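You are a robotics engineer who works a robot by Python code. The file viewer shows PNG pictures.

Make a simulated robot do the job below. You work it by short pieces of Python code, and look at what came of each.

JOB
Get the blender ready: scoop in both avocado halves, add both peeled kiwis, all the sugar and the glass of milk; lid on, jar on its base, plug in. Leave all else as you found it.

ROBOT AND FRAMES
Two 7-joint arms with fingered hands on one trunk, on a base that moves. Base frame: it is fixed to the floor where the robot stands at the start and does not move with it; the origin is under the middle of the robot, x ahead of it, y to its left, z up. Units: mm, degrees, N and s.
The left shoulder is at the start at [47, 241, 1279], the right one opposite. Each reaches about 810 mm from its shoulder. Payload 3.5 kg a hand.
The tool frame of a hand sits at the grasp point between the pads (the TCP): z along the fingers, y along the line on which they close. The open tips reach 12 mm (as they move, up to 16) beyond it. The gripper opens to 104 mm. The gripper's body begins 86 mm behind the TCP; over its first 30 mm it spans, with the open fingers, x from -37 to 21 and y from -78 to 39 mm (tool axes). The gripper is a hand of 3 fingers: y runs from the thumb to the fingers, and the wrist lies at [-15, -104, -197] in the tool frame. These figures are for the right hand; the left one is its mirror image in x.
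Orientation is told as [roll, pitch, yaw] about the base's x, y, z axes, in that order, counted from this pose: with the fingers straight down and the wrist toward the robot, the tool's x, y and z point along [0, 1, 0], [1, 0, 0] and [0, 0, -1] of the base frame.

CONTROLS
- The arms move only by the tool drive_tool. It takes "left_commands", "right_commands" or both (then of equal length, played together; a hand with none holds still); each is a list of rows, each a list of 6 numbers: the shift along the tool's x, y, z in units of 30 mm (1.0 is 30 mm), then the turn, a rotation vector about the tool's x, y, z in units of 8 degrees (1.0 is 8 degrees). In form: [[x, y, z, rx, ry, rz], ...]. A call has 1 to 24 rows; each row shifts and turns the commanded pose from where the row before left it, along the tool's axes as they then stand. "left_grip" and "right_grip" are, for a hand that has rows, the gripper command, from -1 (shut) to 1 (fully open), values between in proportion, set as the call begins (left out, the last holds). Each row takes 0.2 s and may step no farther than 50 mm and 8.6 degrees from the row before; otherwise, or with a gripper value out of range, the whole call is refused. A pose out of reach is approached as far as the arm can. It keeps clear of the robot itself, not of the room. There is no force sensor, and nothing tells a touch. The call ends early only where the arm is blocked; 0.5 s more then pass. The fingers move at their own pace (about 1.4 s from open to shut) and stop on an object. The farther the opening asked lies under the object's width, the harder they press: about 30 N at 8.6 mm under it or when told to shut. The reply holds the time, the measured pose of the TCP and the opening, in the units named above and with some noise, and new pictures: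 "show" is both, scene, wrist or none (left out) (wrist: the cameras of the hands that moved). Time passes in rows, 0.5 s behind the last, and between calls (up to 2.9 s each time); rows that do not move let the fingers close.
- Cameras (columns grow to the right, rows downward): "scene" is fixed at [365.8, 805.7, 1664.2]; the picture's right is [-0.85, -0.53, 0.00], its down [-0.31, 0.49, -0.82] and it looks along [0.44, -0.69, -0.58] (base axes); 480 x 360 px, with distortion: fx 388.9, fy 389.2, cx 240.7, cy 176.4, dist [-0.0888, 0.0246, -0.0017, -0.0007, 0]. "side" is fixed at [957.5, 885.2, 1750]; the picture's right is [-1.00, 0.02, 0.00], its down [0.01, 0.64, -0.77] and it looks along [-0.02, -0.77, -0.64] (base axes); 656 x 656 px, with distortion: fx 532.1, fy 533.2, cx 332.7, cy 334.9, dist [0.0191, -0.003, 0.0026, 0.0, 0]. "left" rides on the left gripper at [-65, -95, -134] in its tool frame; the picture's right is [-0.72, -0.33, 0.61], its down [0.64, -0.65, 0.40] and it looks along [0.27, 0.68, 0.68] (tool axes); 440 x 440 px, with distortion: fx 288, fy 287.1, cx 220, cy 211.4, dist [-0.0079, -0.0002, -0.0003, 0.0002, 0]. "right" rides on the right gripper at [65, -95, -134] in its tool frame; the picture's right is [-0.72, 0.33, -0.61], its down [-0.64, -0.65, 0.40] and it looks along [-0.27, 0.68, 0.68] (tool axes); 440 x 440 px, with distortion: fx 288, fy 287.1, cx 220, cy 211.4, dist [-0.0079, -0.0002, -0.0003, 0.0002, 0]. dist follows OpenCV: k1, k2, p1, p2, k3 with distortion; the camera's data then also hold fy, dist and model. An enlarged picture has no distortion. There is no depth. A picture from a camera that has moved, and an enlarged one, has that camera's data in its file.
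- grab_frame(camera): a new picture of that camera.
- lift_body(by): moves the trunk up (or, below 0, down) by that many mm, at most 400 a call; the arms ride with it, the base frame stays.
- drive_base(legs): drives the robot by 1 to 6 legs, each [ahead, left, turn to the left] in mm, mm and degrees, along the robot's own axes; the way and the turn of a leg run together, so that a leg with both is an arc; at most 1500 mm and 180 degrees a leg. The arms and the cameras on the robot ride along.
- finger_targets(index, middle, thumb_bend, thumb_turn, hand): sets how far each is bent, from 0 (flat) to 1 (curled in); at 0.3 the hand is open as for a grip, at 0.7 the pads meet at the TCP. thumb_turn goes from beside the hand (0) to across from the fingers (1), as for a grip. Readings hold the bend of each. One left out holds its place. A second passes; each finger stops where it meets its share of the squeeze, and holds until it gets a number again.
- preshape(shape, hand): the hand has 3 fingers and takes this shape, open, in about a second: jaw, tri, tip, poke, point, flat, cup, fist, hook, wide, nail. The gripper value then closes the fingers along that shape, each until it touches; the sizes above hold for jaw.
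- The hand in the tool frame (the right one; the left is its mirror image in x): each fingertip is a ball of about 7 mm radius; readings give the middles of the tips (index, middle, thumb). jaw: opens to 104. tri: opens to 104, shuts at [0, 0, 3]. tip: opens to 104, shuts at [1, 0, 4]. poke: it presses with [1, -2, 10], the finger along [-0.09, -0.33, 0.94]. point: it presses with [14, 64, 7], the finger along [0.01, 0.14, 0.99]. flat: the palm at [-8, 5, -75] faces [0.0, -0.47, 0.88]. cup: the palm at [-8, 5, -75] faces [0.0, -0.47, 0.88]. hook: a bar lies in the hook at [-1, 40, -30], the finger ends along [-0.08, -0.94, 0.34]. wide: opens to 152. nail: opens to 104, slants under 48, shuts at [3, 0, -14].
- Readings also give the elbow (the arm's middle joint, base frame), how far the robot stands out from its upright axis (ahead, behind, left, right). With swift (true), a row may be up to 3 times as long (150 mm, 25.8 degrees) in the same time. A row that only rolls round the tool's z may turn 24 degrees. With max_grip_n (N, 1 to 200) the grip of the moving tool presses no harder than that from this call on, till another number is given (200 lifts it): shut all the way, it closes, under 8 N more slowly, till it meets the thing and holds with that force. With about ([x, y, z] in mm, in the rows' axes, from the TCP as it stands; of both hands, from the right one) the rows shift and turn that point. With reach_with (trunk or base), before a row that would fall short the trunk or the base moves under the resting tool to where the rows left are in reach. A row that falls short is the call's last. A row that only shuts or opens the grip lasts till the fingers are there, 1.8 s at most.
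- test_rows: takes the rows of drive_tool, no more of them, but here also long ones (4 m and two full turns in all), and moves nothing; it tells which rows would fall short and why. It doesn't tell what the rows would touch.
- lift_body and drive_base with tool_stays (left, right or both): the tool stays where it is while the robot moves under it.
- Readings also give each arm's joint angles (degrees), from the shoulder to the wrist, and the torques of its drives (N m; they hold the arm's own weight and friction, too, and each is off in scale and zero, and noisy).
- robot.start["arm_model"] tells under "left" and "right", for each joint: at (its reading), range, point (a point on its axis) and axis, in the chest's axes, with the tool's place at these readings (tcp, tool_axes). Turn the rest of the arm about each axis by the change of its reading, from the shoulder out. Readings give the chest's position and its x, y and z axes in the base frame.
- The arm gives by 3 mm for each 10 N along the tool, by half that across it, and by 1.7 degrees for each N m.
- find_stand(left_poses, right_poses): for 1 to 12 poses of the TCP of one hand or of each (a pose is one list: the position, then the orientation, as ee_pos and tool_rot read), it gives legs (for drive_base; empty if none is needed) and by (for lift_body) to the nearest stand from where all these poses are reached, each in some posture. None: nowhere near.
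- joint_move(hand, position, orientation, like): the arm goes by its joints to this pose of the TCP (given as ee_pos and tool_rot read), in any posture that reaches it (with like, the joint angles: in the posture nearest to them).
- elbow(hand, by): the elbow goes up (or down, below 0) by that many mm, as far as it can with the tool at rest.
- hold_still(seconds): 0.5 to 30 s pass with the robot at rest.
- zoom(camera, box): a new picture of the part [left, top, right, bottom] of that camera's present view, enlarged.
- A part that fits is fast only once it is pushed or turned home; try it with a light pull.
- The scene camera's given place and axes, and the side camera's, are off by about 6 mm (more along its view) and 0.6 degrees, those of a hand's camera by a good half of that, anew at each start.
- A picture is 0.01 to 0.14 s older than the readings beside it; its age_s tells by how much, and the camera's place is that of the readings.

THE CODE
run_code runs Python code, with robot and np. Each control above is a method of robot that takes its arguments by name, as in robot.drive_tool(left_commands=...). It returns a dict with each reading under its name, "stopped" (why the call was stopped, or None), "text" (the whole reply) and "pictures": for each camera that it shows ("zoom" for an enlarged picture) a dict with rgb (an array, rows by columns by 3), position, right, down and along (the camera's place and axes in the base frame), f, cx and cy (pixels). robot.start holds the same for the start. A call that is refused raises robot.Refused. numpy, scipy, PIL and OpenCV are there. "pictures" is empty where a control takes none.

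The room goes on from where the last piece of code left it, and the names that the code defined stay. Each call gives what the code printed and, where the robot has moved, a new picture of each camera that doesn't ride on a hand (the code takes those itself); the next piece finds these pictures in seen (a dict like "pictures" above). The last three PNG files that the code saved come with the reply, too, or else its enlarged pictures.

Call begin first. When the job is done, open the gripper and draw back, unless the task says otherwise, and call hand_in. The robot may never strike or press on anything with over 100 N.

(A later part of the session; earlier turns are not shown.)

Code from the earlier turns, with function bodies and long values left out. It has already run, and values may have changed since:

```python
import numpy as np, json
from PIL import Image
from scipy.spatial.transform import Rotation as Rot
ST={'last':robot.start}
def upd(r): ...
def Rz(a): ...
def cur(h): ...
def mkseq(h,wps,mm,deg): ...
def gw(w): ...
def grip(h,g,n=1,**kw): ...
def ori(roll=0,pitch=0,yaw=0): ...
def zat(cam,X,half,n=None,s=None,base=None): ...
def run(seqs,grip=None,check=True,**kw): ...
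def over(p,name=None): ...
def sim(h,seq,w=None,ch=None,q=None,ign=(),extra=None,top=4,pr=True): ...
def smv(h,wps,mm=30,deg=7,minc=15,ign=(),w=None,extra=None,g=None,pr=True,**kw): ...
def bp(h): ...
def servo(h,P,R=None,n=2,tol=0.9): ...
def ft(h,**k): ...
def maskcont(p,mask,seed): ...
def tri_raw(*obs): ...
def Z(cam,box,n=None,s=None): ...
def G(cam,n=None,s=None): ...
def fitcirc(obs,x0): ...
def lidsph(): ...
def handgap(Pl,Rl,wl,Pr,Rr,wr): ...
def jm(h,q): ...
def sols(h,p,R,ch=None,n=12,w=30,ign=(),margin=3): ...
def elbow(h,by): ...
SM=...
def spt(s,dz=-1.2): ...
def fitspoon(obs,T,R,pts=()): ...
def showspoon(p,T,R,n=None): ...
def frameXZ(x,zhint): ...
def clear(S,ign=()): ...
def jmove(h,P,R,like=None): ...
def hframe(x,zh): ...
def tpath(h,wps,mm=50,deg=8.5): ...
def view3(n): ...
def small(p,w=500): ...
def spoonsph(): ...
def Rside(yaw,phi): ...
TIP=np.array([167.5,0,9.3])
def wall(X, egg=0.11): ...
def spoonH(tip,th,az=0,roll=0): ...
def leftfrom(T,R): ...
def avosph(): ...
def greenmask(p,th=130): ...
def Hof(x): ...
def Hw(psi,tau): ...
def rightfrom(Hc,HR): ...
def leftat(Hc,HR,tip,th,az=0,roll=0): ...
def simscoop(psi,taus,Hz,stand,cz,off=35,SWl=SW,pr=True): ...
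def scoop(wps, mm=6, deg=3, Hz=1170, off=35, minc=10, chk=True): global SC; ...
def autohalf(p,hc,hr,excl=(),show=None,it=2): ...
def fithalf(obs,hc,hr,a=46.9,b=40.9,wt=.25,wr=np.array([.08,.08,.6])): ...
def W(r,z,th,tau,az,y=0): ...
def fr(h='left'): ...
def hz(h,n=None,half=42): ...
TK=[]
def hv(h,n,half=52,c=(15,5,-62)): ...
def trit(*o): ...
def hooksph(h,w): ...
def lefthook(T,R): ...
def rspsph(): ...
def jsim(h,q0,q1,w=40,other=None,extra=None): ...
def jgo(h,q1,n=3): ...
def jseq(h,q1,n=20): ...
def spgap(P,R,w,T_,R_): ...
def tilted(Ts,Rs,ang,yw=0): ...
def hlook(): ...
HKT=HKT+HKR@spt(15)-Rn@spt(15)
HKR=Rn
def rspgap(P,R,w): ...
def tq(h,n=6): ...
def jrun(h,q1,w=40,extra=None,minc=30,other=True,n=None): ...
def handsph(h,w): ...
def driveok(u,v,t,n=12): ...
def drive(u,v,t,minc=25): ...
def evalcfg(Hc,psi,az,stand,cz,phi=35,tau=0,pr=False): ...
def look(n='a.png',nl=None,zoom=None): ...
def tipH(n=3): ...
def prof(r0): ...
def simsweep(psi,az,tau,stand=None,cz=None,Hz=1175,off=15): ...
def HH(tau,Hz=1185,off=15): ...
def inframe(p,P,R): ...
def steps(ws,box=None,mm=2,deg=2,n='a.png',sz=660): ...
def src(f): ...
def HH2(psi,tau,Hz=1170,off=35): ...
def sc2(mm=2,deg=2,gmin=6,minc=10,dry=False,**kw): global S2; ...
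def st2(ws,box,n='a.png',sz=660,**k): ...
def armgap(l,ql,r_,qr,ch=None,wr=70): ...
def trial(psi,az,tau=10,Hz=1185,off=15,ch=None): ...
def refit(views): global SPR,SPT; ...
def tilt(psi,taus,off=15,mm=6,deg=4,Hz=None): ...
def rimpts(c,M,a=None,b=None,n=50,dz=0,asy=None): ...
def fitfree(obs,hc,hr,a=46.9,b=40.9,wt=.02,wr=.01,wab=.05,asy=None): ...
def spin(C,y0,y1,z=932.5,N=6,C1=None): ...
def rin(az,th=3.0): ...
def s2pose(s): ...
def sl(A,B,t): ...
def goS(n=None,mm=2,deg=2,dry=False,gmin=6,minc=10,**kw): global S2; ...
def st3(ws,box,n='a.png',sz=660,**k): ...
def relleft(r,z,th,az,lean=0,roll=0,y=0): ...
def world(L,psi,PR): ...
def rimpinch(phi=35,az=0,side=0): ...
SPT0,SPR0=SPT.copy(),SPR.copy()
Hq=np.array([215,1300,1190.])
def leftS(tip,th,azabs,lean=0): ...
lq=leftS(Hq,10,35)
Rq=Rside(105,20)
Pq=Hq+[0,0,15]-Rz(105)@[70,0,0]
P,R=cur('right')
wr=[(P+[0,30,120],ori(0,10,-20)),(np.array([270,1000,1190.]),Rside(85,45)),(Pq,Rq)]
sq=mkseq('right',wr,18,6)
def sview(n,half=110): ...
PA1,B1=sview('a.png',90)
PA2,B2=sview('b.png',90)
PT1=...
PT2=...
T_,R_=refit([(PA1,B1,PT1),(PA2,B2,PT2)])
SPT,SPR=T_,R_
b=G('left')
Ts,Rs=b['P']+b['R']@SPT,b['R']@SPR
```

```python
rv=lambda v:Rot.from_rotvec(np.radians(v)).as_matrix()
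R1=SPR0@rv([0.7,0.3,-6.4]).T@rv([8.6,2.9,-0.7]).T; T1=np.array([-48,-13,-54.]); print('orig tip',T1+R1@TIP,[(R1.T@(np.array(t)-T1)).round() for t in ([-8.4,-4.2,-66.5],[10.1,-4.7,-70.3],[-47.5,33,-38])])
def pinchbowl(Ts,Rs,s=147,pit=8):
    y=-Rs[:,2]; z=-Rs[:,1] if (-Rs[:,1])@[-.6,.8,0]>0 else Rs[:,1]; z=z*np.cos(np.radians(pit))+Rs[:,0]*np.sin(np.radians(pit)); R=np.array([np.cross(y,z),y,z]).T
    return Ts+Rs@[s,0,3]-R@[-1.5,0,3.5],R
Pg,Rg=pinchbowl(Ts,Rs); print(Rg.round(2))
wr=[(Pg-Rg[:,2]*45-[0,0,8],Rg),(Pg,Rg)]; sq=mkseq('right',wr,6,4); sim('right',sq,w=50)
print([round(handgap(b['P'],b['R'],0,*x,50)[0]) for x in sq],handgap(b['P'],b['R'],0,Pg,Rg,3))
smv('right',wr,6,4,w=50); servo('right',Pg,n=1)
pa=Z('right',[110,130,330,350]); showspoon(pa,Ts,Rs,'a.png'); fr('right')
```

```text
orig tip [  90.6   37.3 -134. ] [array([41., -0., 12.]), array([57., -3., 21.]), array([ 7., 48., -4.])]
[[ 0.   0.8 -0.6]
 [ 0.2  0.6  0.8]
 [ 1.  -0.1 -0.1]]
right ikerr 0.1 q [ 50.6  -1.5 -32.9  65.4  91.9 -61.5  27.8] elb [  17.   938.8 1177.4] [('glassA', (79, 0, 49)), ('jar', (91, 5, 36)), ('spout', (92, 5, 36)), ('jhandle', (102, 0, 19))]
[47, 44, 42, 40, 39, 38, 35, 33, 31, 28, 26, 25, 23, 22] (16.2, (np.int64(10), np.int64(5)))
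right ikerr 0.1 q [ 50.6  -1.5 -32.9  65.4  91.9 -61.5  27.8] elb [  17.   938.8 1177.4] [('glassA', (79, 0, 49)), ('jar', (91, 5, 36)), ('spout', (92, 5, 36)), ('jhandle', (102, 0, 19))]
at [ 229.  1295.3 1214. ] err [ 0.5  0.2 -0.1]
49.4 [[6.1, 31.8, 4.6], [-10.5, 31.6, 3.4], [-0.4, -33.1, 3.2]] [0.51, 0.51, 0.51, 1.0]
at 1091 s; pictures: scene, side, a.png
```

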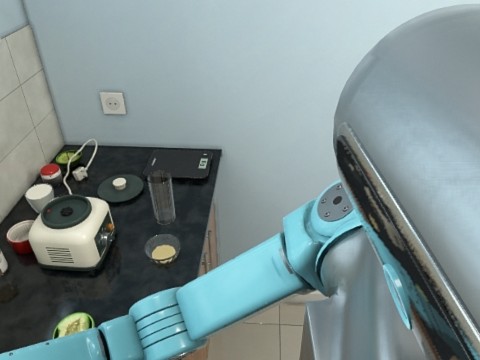

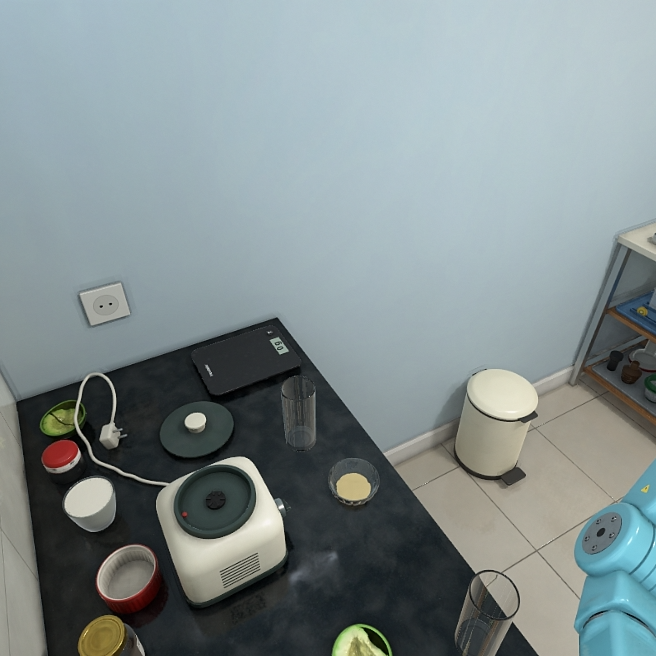

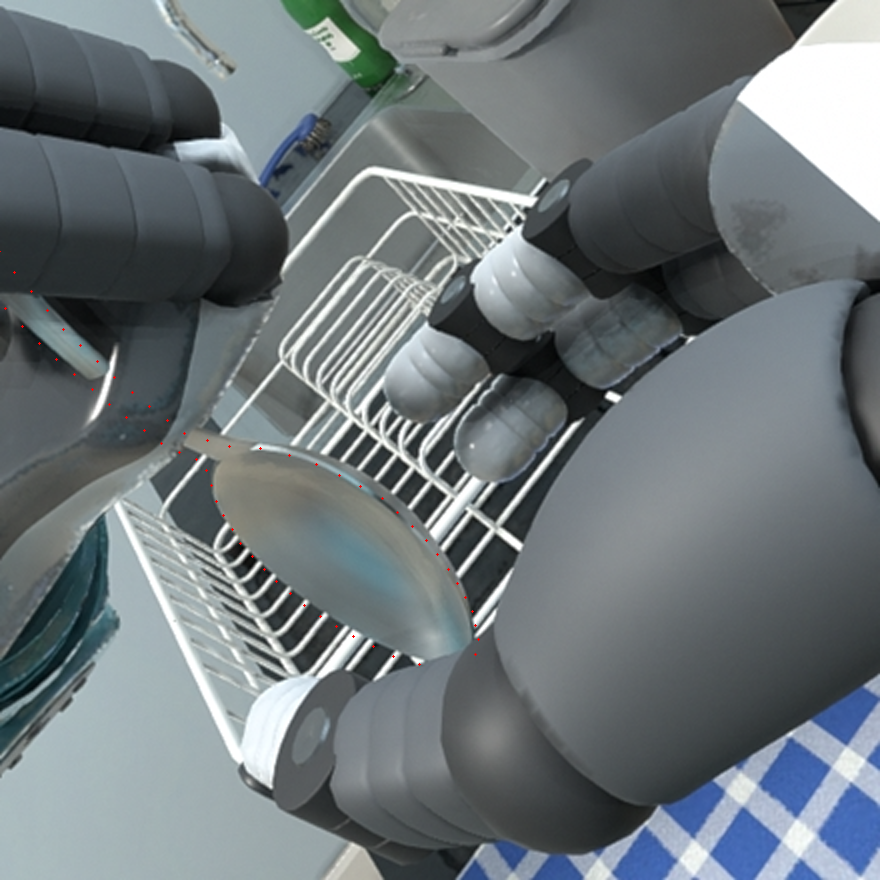

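```python
BXS=[110,170,290,350]
grip('right',gw(16),5,max_grip_n=7); fr('right'); i1=small(showspoon(Z('right',BXS),Ts,Rs),660)
grip('right',-1,8,max_grip_n=7); fr('right'); i2=small(showspoon(Z('right',BXS),Ts,Rs),660); fr('left')
Image.fromarray(np.hstack([i1,i2])).save('a.png')
```

```text
15.6 [[5.2, 14.9, 4.5], [-11.3, 15.1, 4.1], [-0.3, -15.9, 1.9]] [0.64, 0.64, 0.64, 1.0]
0.0 [[5.6, 6.5, 3.4], [-10.1, 5.4, 3.3], [0.2, -5.7, 2.8]] [0.7, 0.71, 0.71, 1.0]
34.8 [[-7.7, -1.9, -68.3], [10.1, -4.7, -70.3], [-44.1, 18.4, -41.3]] [1.0, 1.0, 0.96, 0.4]
at 1095 s; pictures: scene, side, a.png
```

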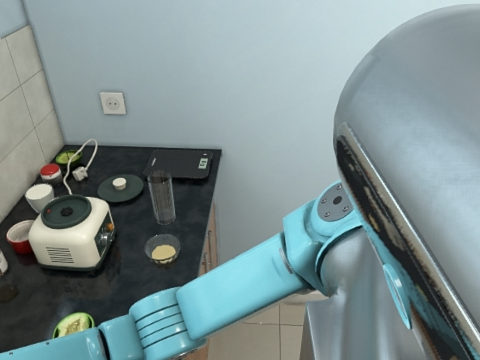

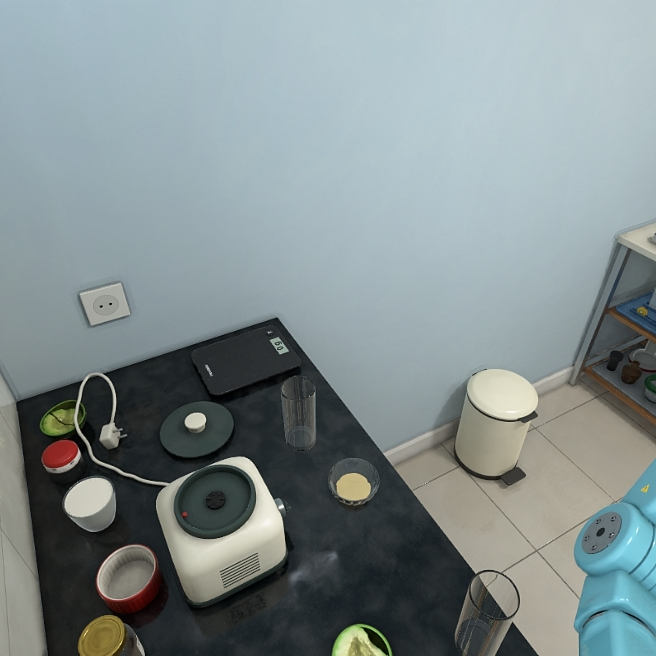

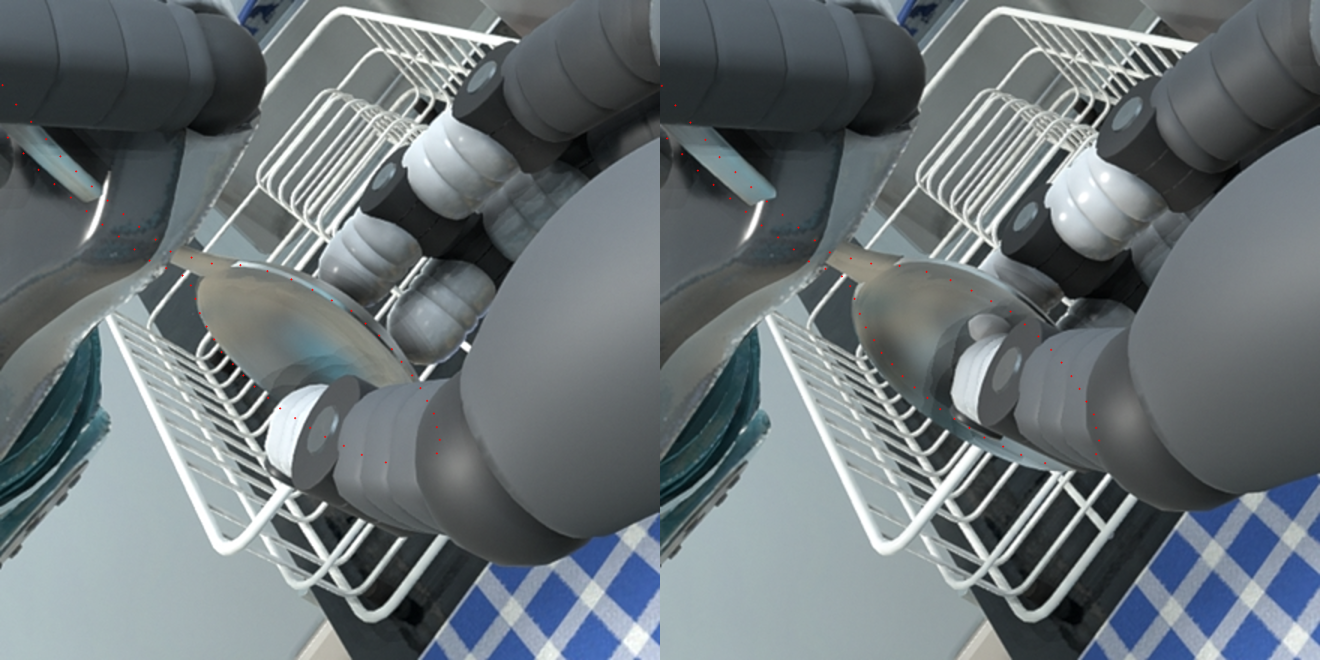

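```python
ft('left',thumb_bend=0.4,thumb_turn=0.0); robot.hold_still(seconds=1)
BXT=[0,60,300,360]
i1=small(showspoon(Z('right',BXT),Ts,Rs),660); i3=small(showspoon(Z('left',[130,110,310,290]),Ts,Rs),660)
grip('left',-0.7,6); fr('left'); fr('right')
i2=small(showspoon(Z('right',BXT),Ts,Rs),660); i4=small(showspoon(Z('left',[130,110,310,290]),Ts,Rs),660)
Image.fromarray(np.vstack([np.hstack([i1,i2]),np.hstack([i3,i4])])).save('a.png')
```

```text
{'thumb_bend': 0.4, 'thumb_turn': 0.0} [[-7.7, -1.9, -68.3], [10.1, -4.7, -70.3], [-96.5, -28.1, -52.4]] [1.0, 1.0, 0.36, 0.21]
6.9 [[-7.4, 5.8, -45.7], [9.9, 2.3, -45.6], [-44.1, 49.7, -43.0]] [0.89, 0.91, 0.8, 0.13]
0.0 [[5.6, 6.5, 3.4], [-9.9, 5.6, 3.6], [0.0, -7.0, 2.8]] [0.7, 0.71, 0.7, 1.0]
at 1099 s; pictures: scene, side, a.png
```

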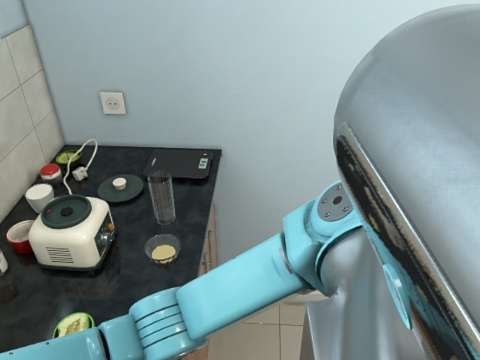

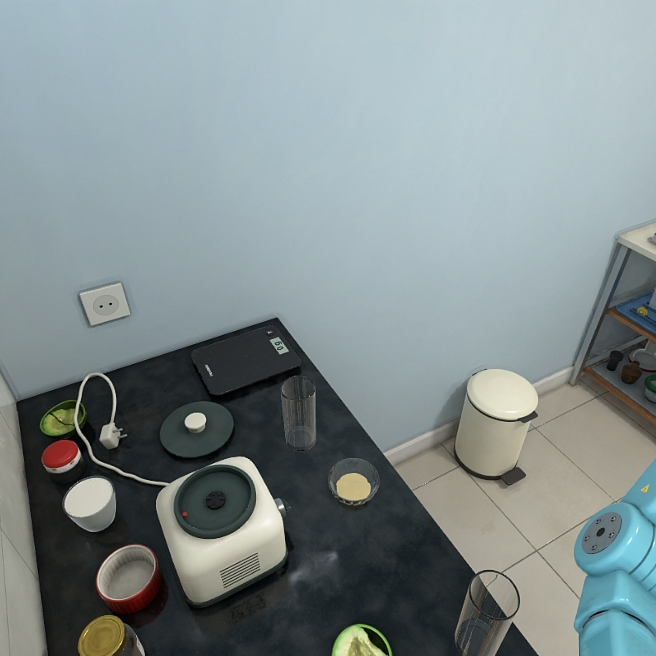

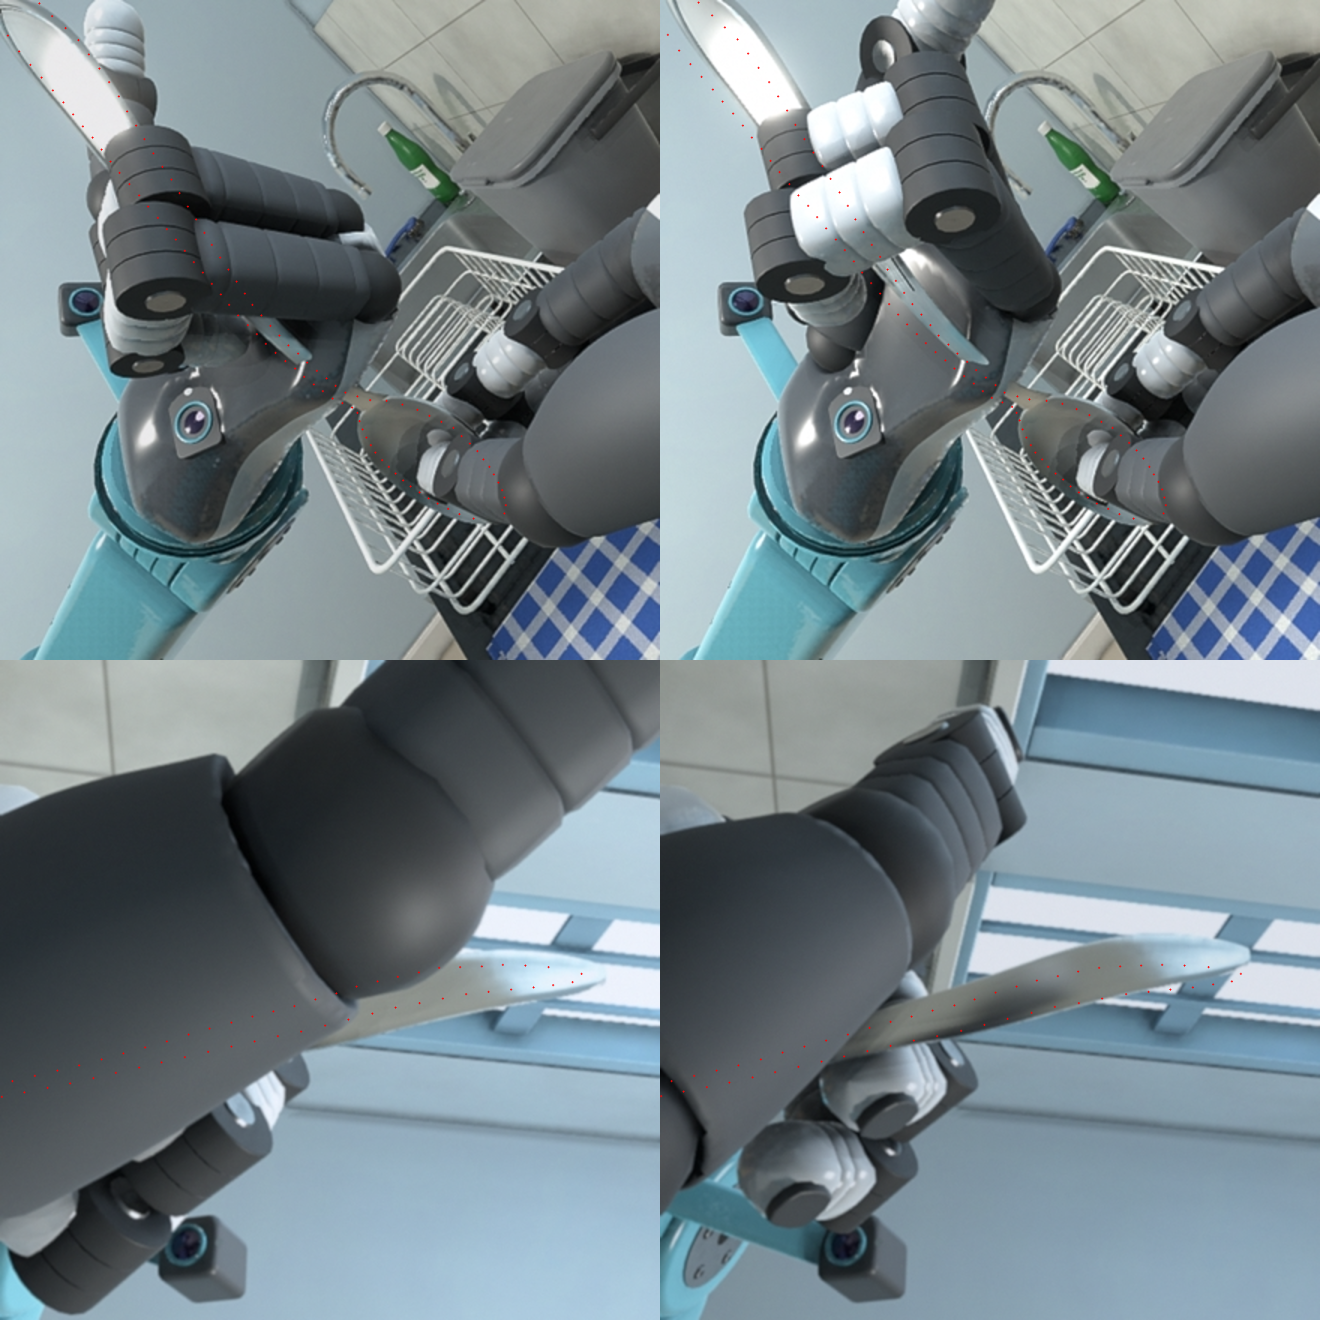

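```python
P,R=cur('left'); run({'left':mkseq('left',[(P-Rs[:,0]*15,R)],3,3)})
grip('left',-1,12); robot.hold_still(seconds=1.5); fr('left'); 
i1=small(showspoon(Z('right',BXT),Ts,Rs),660); i3=small(showspoon(Z('left',[130,110,310,290]),Ts,Rs),660)
ft('left',thumb_bend=1.0,thumb_turn=0.55); upd(robot.hold_still(seconds=2)); fr('left'); fr('right')
i2=small(showspoon(Z('right',BXT),Ts,Rs),660); i4=small(showspoon(Z('left',[130,110,310,290]),Ts,Rs),660)
Image.fromarray(np.vstack([np.hstack([i1,i2]),np.hstack([i3,i4])])).save('a.png')
```

```text
0.0 [[-6.4, 3.8, -58.7], [10.3, 1.4, -61.1], [-38.9, 52.5, -42.6]] [1.0, 1.0, 0.8, 0.13]
{'thumb_bend': 1.0, 'thumb_turn': 0.55} [[-7.9, -2.2, -68.0], [11.3, -3.9, -71.7], [-36.7, 39.2, -45.0]] [1.0, 1.0, 1.0, 0.18]
40.1 [[-7.9, -2.2, -68.0], [11.3, -3.9, -71.7], [-34.8, 39.3, -43.8]] [1.0, 1.0, 1.0, 0.19]
0.1 [[6.2, 5.6, 4.1], [-10.4, 5.0, 2.6], [-0.1, -7.4, 2.9]] [0.7, 0.71, 0.7, 1.0]
at 1108 s; pictures: scene, side, a.png
```

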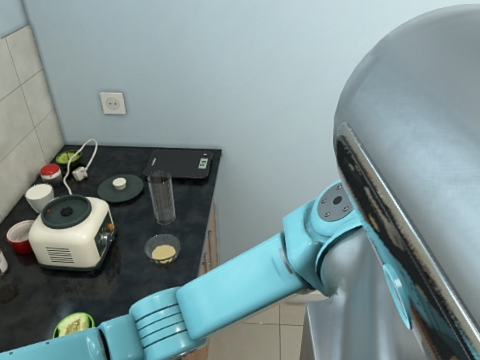

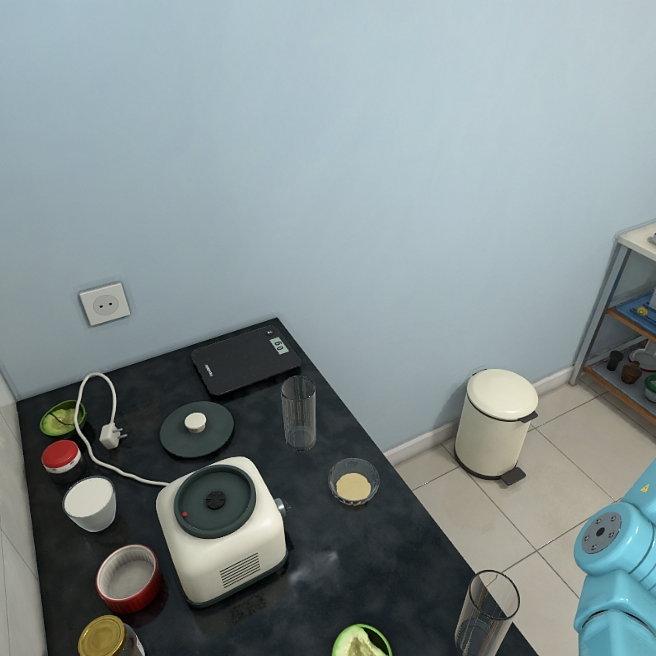

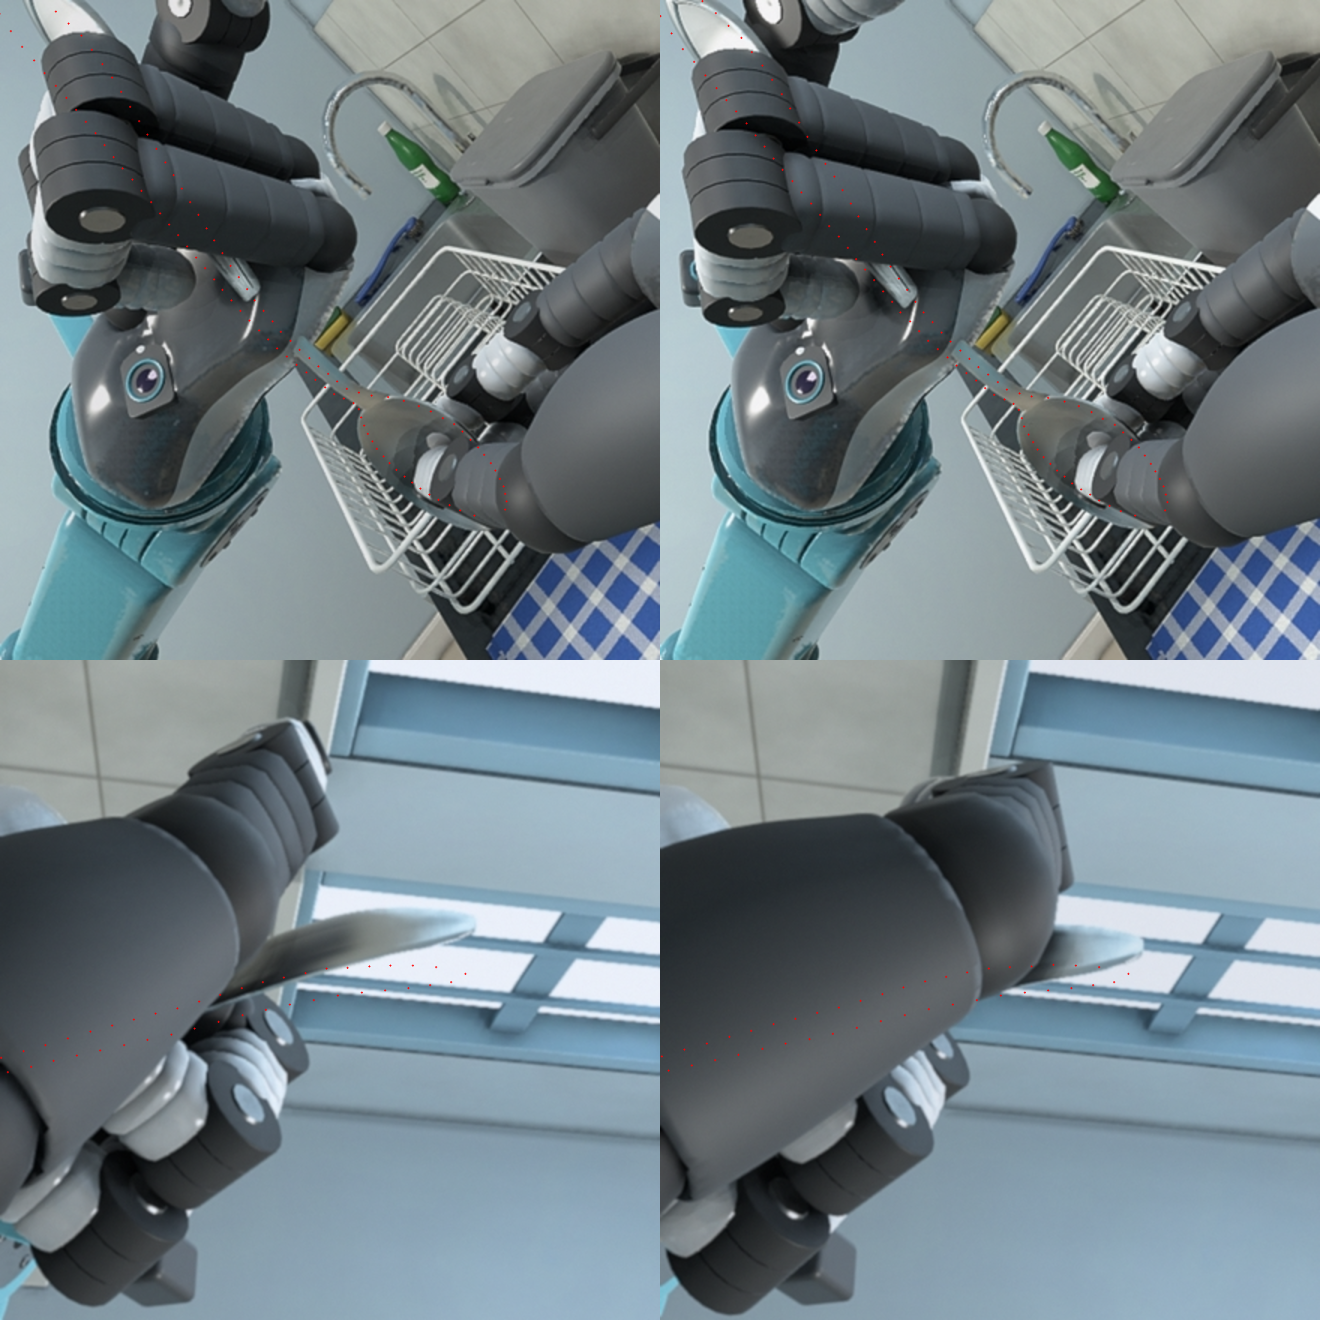

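```python
grip('right',-1,2,max_grip_n=11)
p,R=cur('right'); ims=[]
for d in (0,5,10,15,0):
    run({'right':[(p-Rs[:,0]*d,R)]*3}); L=ST['last']; print(d,L['left_joint torques'],L['right_joint torques'],L['left_fingertips'][2],L['left_bend'],(bp('right')[0]-bp('left')[0])@Rs[:,0])
    if d in(0,10,15): ims.append(small(showspoon(Z('left',[200,150,280,230]),Ts,Rs),330))
Image.fromarray(np.hstack(ims)).save('a.png'); showspoon(Z('right',[60,140,280,360]),Ts,Rs,'b.png');
```

```text
0 [9.89, 4.02, 4.25, 3.19, 0.28, 0.22, -0.07] [12.91, -3.68, 3.79, 3.77, 0.75, 0.57, -0.07] [-34.8, 39.3, -43.8] [1.0, 1.0, 1.0, 0.2] 135.931815838499
5 [9.44, 3.7, 4.67, 3.03, 0.26, 0.08, -0.14] [12.4, -3.34, 3.98, 3.48, 0.82, 0.51, -0.02] [-34.8, 39.3, -43.8] [1.0, 1.0, 1.0, 0.19] 132.09693322653663
10 [9.4, 3.99, 4.49, 2.98, 0.19, 0.08, -0.15] [12.39, -2.76, 3.98, 3.48, 0.83, 0.5, -0.06] [-34.8, 39.3, -43.8] [1.0, 1.0, 1.0, 0.19] 127.05296246443727
15 [9.79, 3.87, 4.68, 2.87, 0.22, 0.14, -0.14] [12.09, -2.44, 3.95, 3.53, 0.68, 0.51, 0.01] [-34.8, 39.3, -43.8] [1.0, 1.0, 1.0, 0.19] 121.41633164609846
0 [11.31, 3.36, 6.14, 3.86, 0.45, 0.28, -0.25] [10.84, -1.89, 2.84, 2.54, 0.07, 0.07, -0.15] [-34.8, 39.3, -43.8] [1.0, 1.0, 1.0, 0.2] 134.08977452244372
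at 1112 s; pictures: scene, side, a.png, b.png
```

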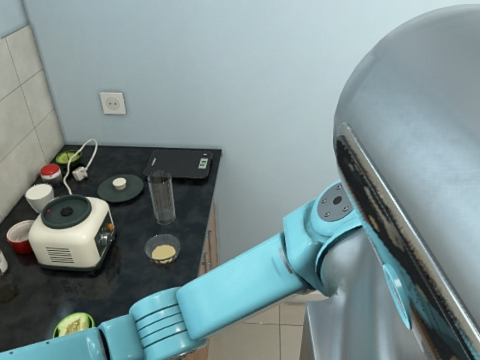

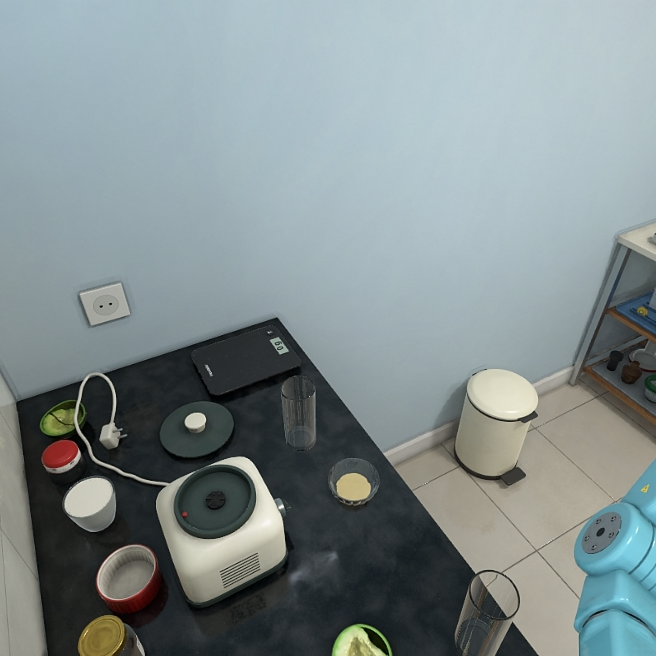

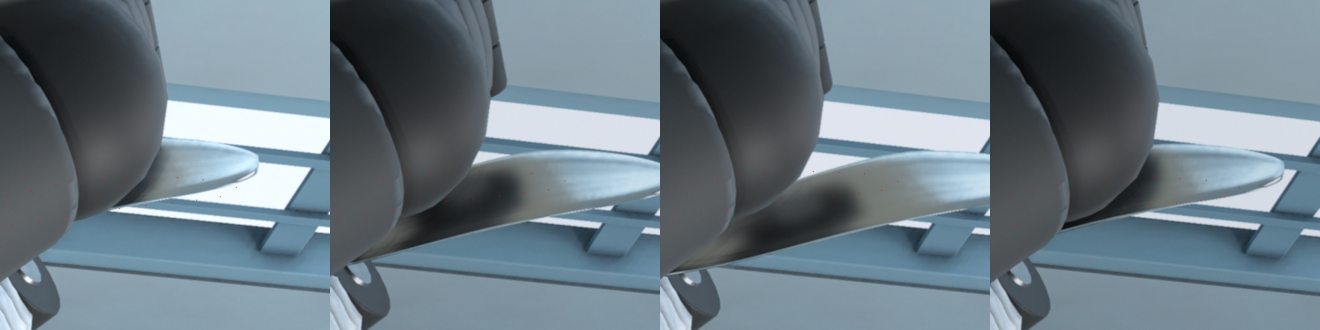

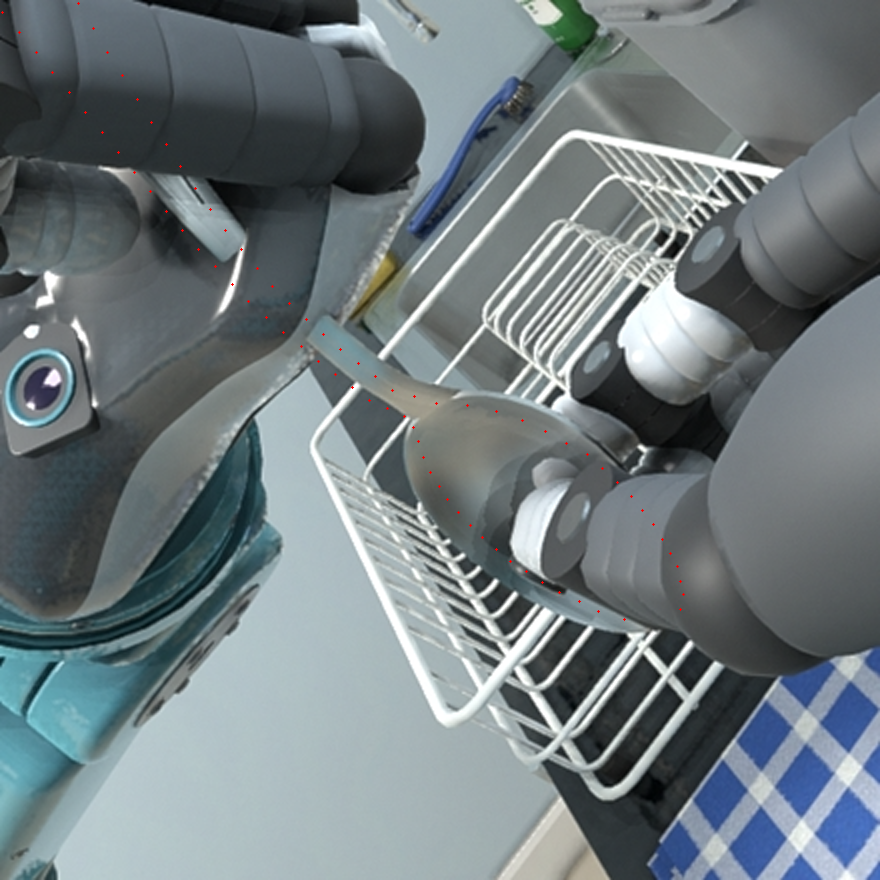

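```python
def pushtest(ds=(0,4,8,0),box=[190,130,290,230]):
    p,R=cur('right'); ims=[]
    for d in ds:
        run({'right':[(p-Rs[:,0]*d,R)]*3},check=False); L=ST['last']; print(d,L['left_joint torques'][3:],L['right_joint torques'][3:],L['left_fingertips'][2],L['left_bend'],round((bp('right')[0]-bp('left')[0])@Rs[:,0],1))
        ims.append(small(over(Z('left',box)),330))
    Image.fromarray(np.hstack(ims)).save('a.png')
for i in range(2): ft('left',thumb_bend=1.0,thumb_turn=0.6); upd(robot.hold_still(seconds=1.5)); fr('left')
pushtest(); showspoon(Z('right',BXT),Ts,Rs,'b.png');
```

```text
{'thumb_bend': 1.0, 'thumb_turn': 0.6} [[-7.9, -2.2, -68.0], [11.3, -3.9, -71.7], [-34.8, 39.3, -43.8]] [1.0, 1.0, 1.0, 0.19]
40.5 [[-7.9, -2.2, -68.0], [11.3, -3.9, -71.7], [-34.8, 39.3, -43.8]] [1.0, 1.0, 1.0, 0.2]
{'thumb_bend': 1.0, 'thumb_turn': 0.6} [[-7.9, -2.2, -68.0], [11.3, -3.9, -71.7], [-34.8, 39.3, -43.8]] [1.0, 1.0, 1.0, 0.19]
40.5 [[-7.9, -2.2, -68.0], [11.3, -3.9, -71.7], [-34.8, 39.3, -43.8]] [1.0, 1.0, 1.0, 0.19]
0 [3.75, 0.43, 0.29, -0.19] [2.4, 0.03, 0.06, -0.21] [-34.8, 39.3, -43.8] [1.0, 1.0, 1.0, 0.19] 134.4
4 [3.12, 0.29, 0.26, -0.15] [3.23, 0.46, 0.3, -0.07] [-34.8, 39.3, -43.8] [1.0, 1.0, 1.0, 0.19] 131.2
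8 [2.72, 0.17, 0.08, -0.1] [4.11, 0.91, 0.58, 0.04] [-34.8, 39.3, -43.8] [1.0, 1.0, 1.0, 0.19] 129.4
0 [3.95, 0.45, 0.22, -0.23] [2.55, 0.05, 0.05, -0.17] [-34.8, 39.3, -43.8] [1.0, 1.0, 1.0, 0.2] 133.2
at 1120 s; pictures: scene, side, a.png, b.png
```

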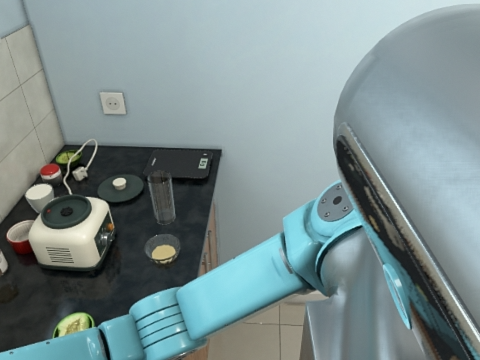

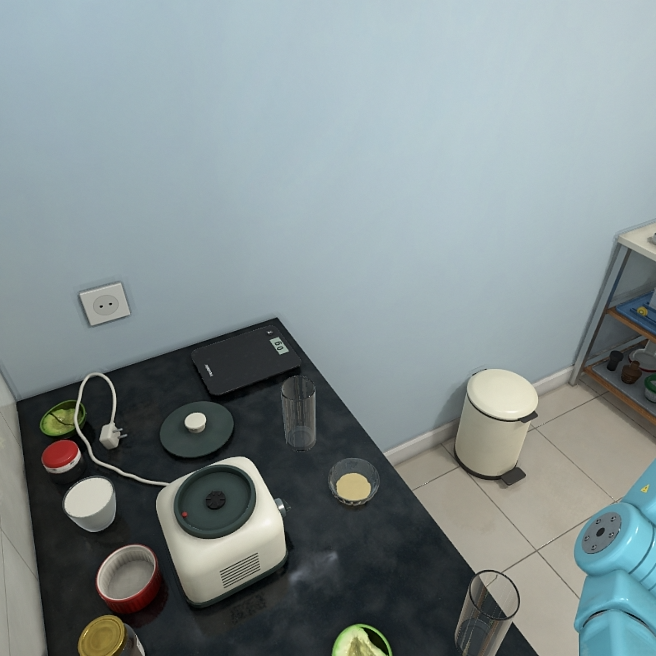

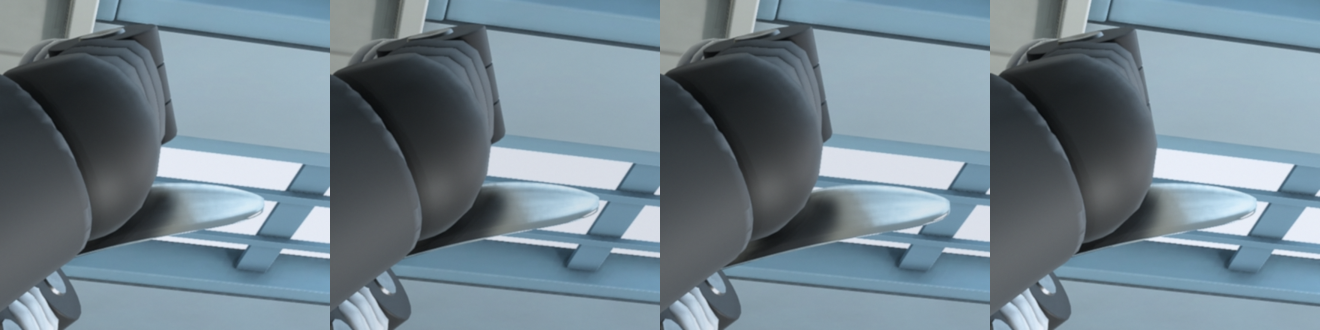

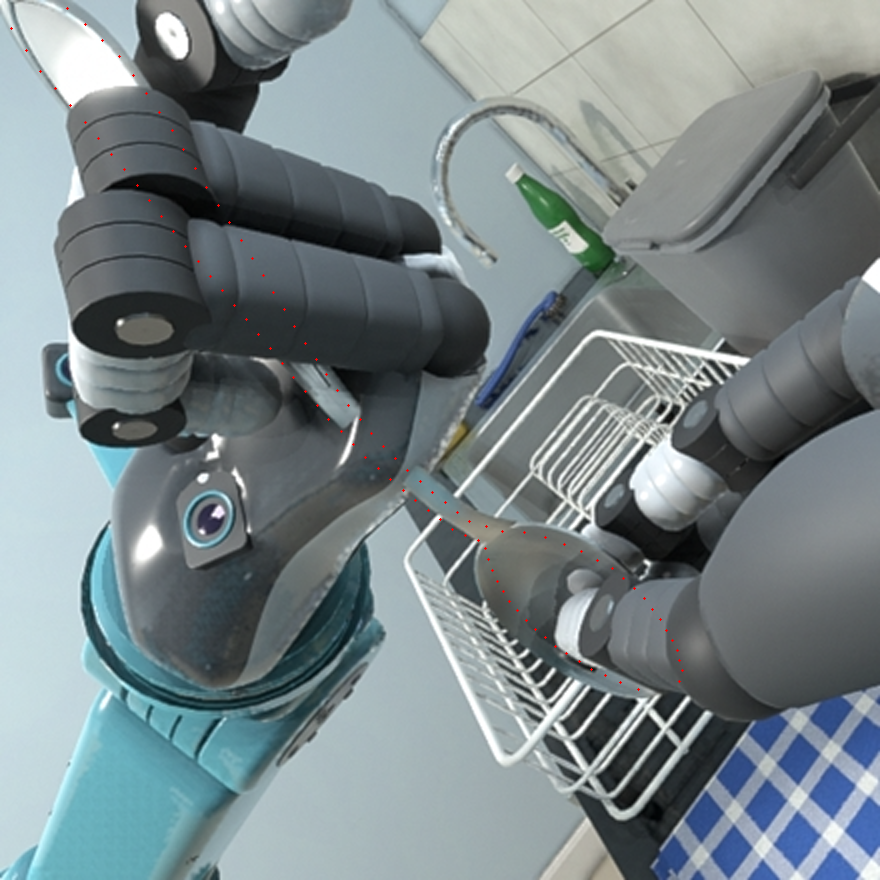

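```python
def reseat(ch=4,up=1.0,lat=0):
    global SPT,SPR
    grip('left',-0.7,6)
    SPT,SPR=T1-ch*R1[:,0]+up*R1[:,2]+lat*R1[:,1],R1
    l=leftfrom(Ts,Rs); print('gap',handgap(*l,0,*cur('right'),3)[0]); smv('left',[l],2.5,1.5,w=0,pr=False); servo('left',l[0],n=1)
    i1=small(showspoon(Z('right',BXT),Ts,Rs),660); i3=small(showspoon(Z('left',[130,110,310,290]),Ts,Rs),660)
    Image.fromarray(np.hstack([i1,i3])).save('b.png')
reseat(4)
```

```text
gap 29.5
at [ 210.9 1243.8 1347.5] err [-0.5  0.4  0.7]
at 1124 s; pictures: scene, side, b.png
```

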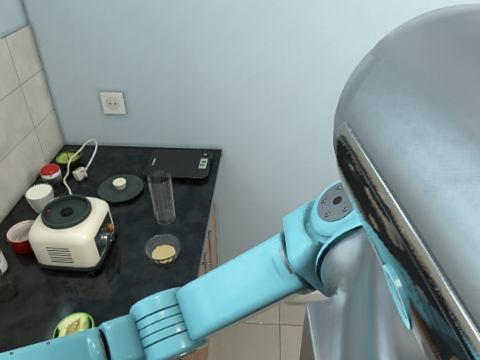

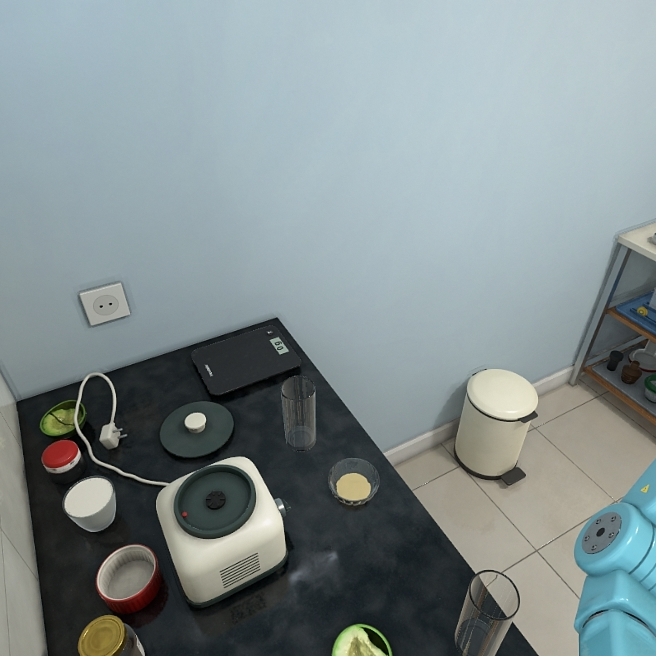

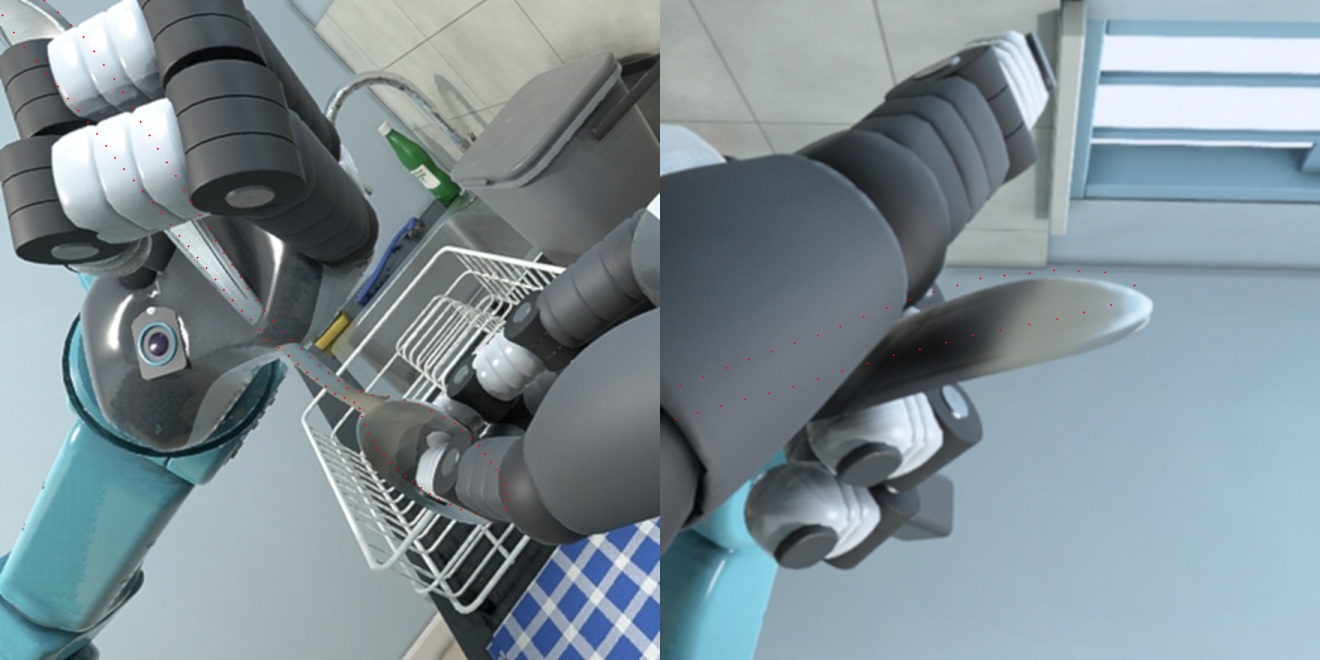

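```python
grip('left',-1,12); upd(robot.hold_still(seconds=2)); fr('left')
i1=small(showspoon(Z('right',BXT),Ts,Rs),660); i3=small(showspoon(Z('left',[130,110,310,290]),Ts,Rs),660)
Image.fromarray(np.hstack([i1,i3])).save('b.png')
pushtest((0,4,8,0),[170,150,290,270])
```

```text
0.1 [[-7.7, 0.7, -61.5], [10.5, -3.2, -68.3], [-49.0, 47.9, -42.2]] [1.0, 1.0, 0.79, 0.13]
0 [2.52, 0.41, -0.02, -0.16] [3.65, 0.79, 0.48, -0.02] [-49.0, 47.9, -42.2] [1.0, 1.0, 0.79, 0.13] 127.6
4 [1.99, 0.29, -0.01, -0.13] [4.11, 1.04, 0.61, -0.01] [-49.0, 47.9, -42.2] [1.0, 1.0, 0.79, 0.13] 124.1
8 [2.04, 0.36, -0.05, -0.18] [3.84, 0.92, 0.46, -0.03] [-49.0, 47.9, -42.2] [1.0, 1.0, 0.79, 0.13] 118.8
0 [2.7, 0.7, -0.08, -0.29] [2.52, 0.16, -0.02, -0.16] [-49.0, 47.9, -42.2] [1.0, 1.0, 0.79, 0.13] 125.7
at 1133 s; pictures: scene, side, b.png, a.png
```

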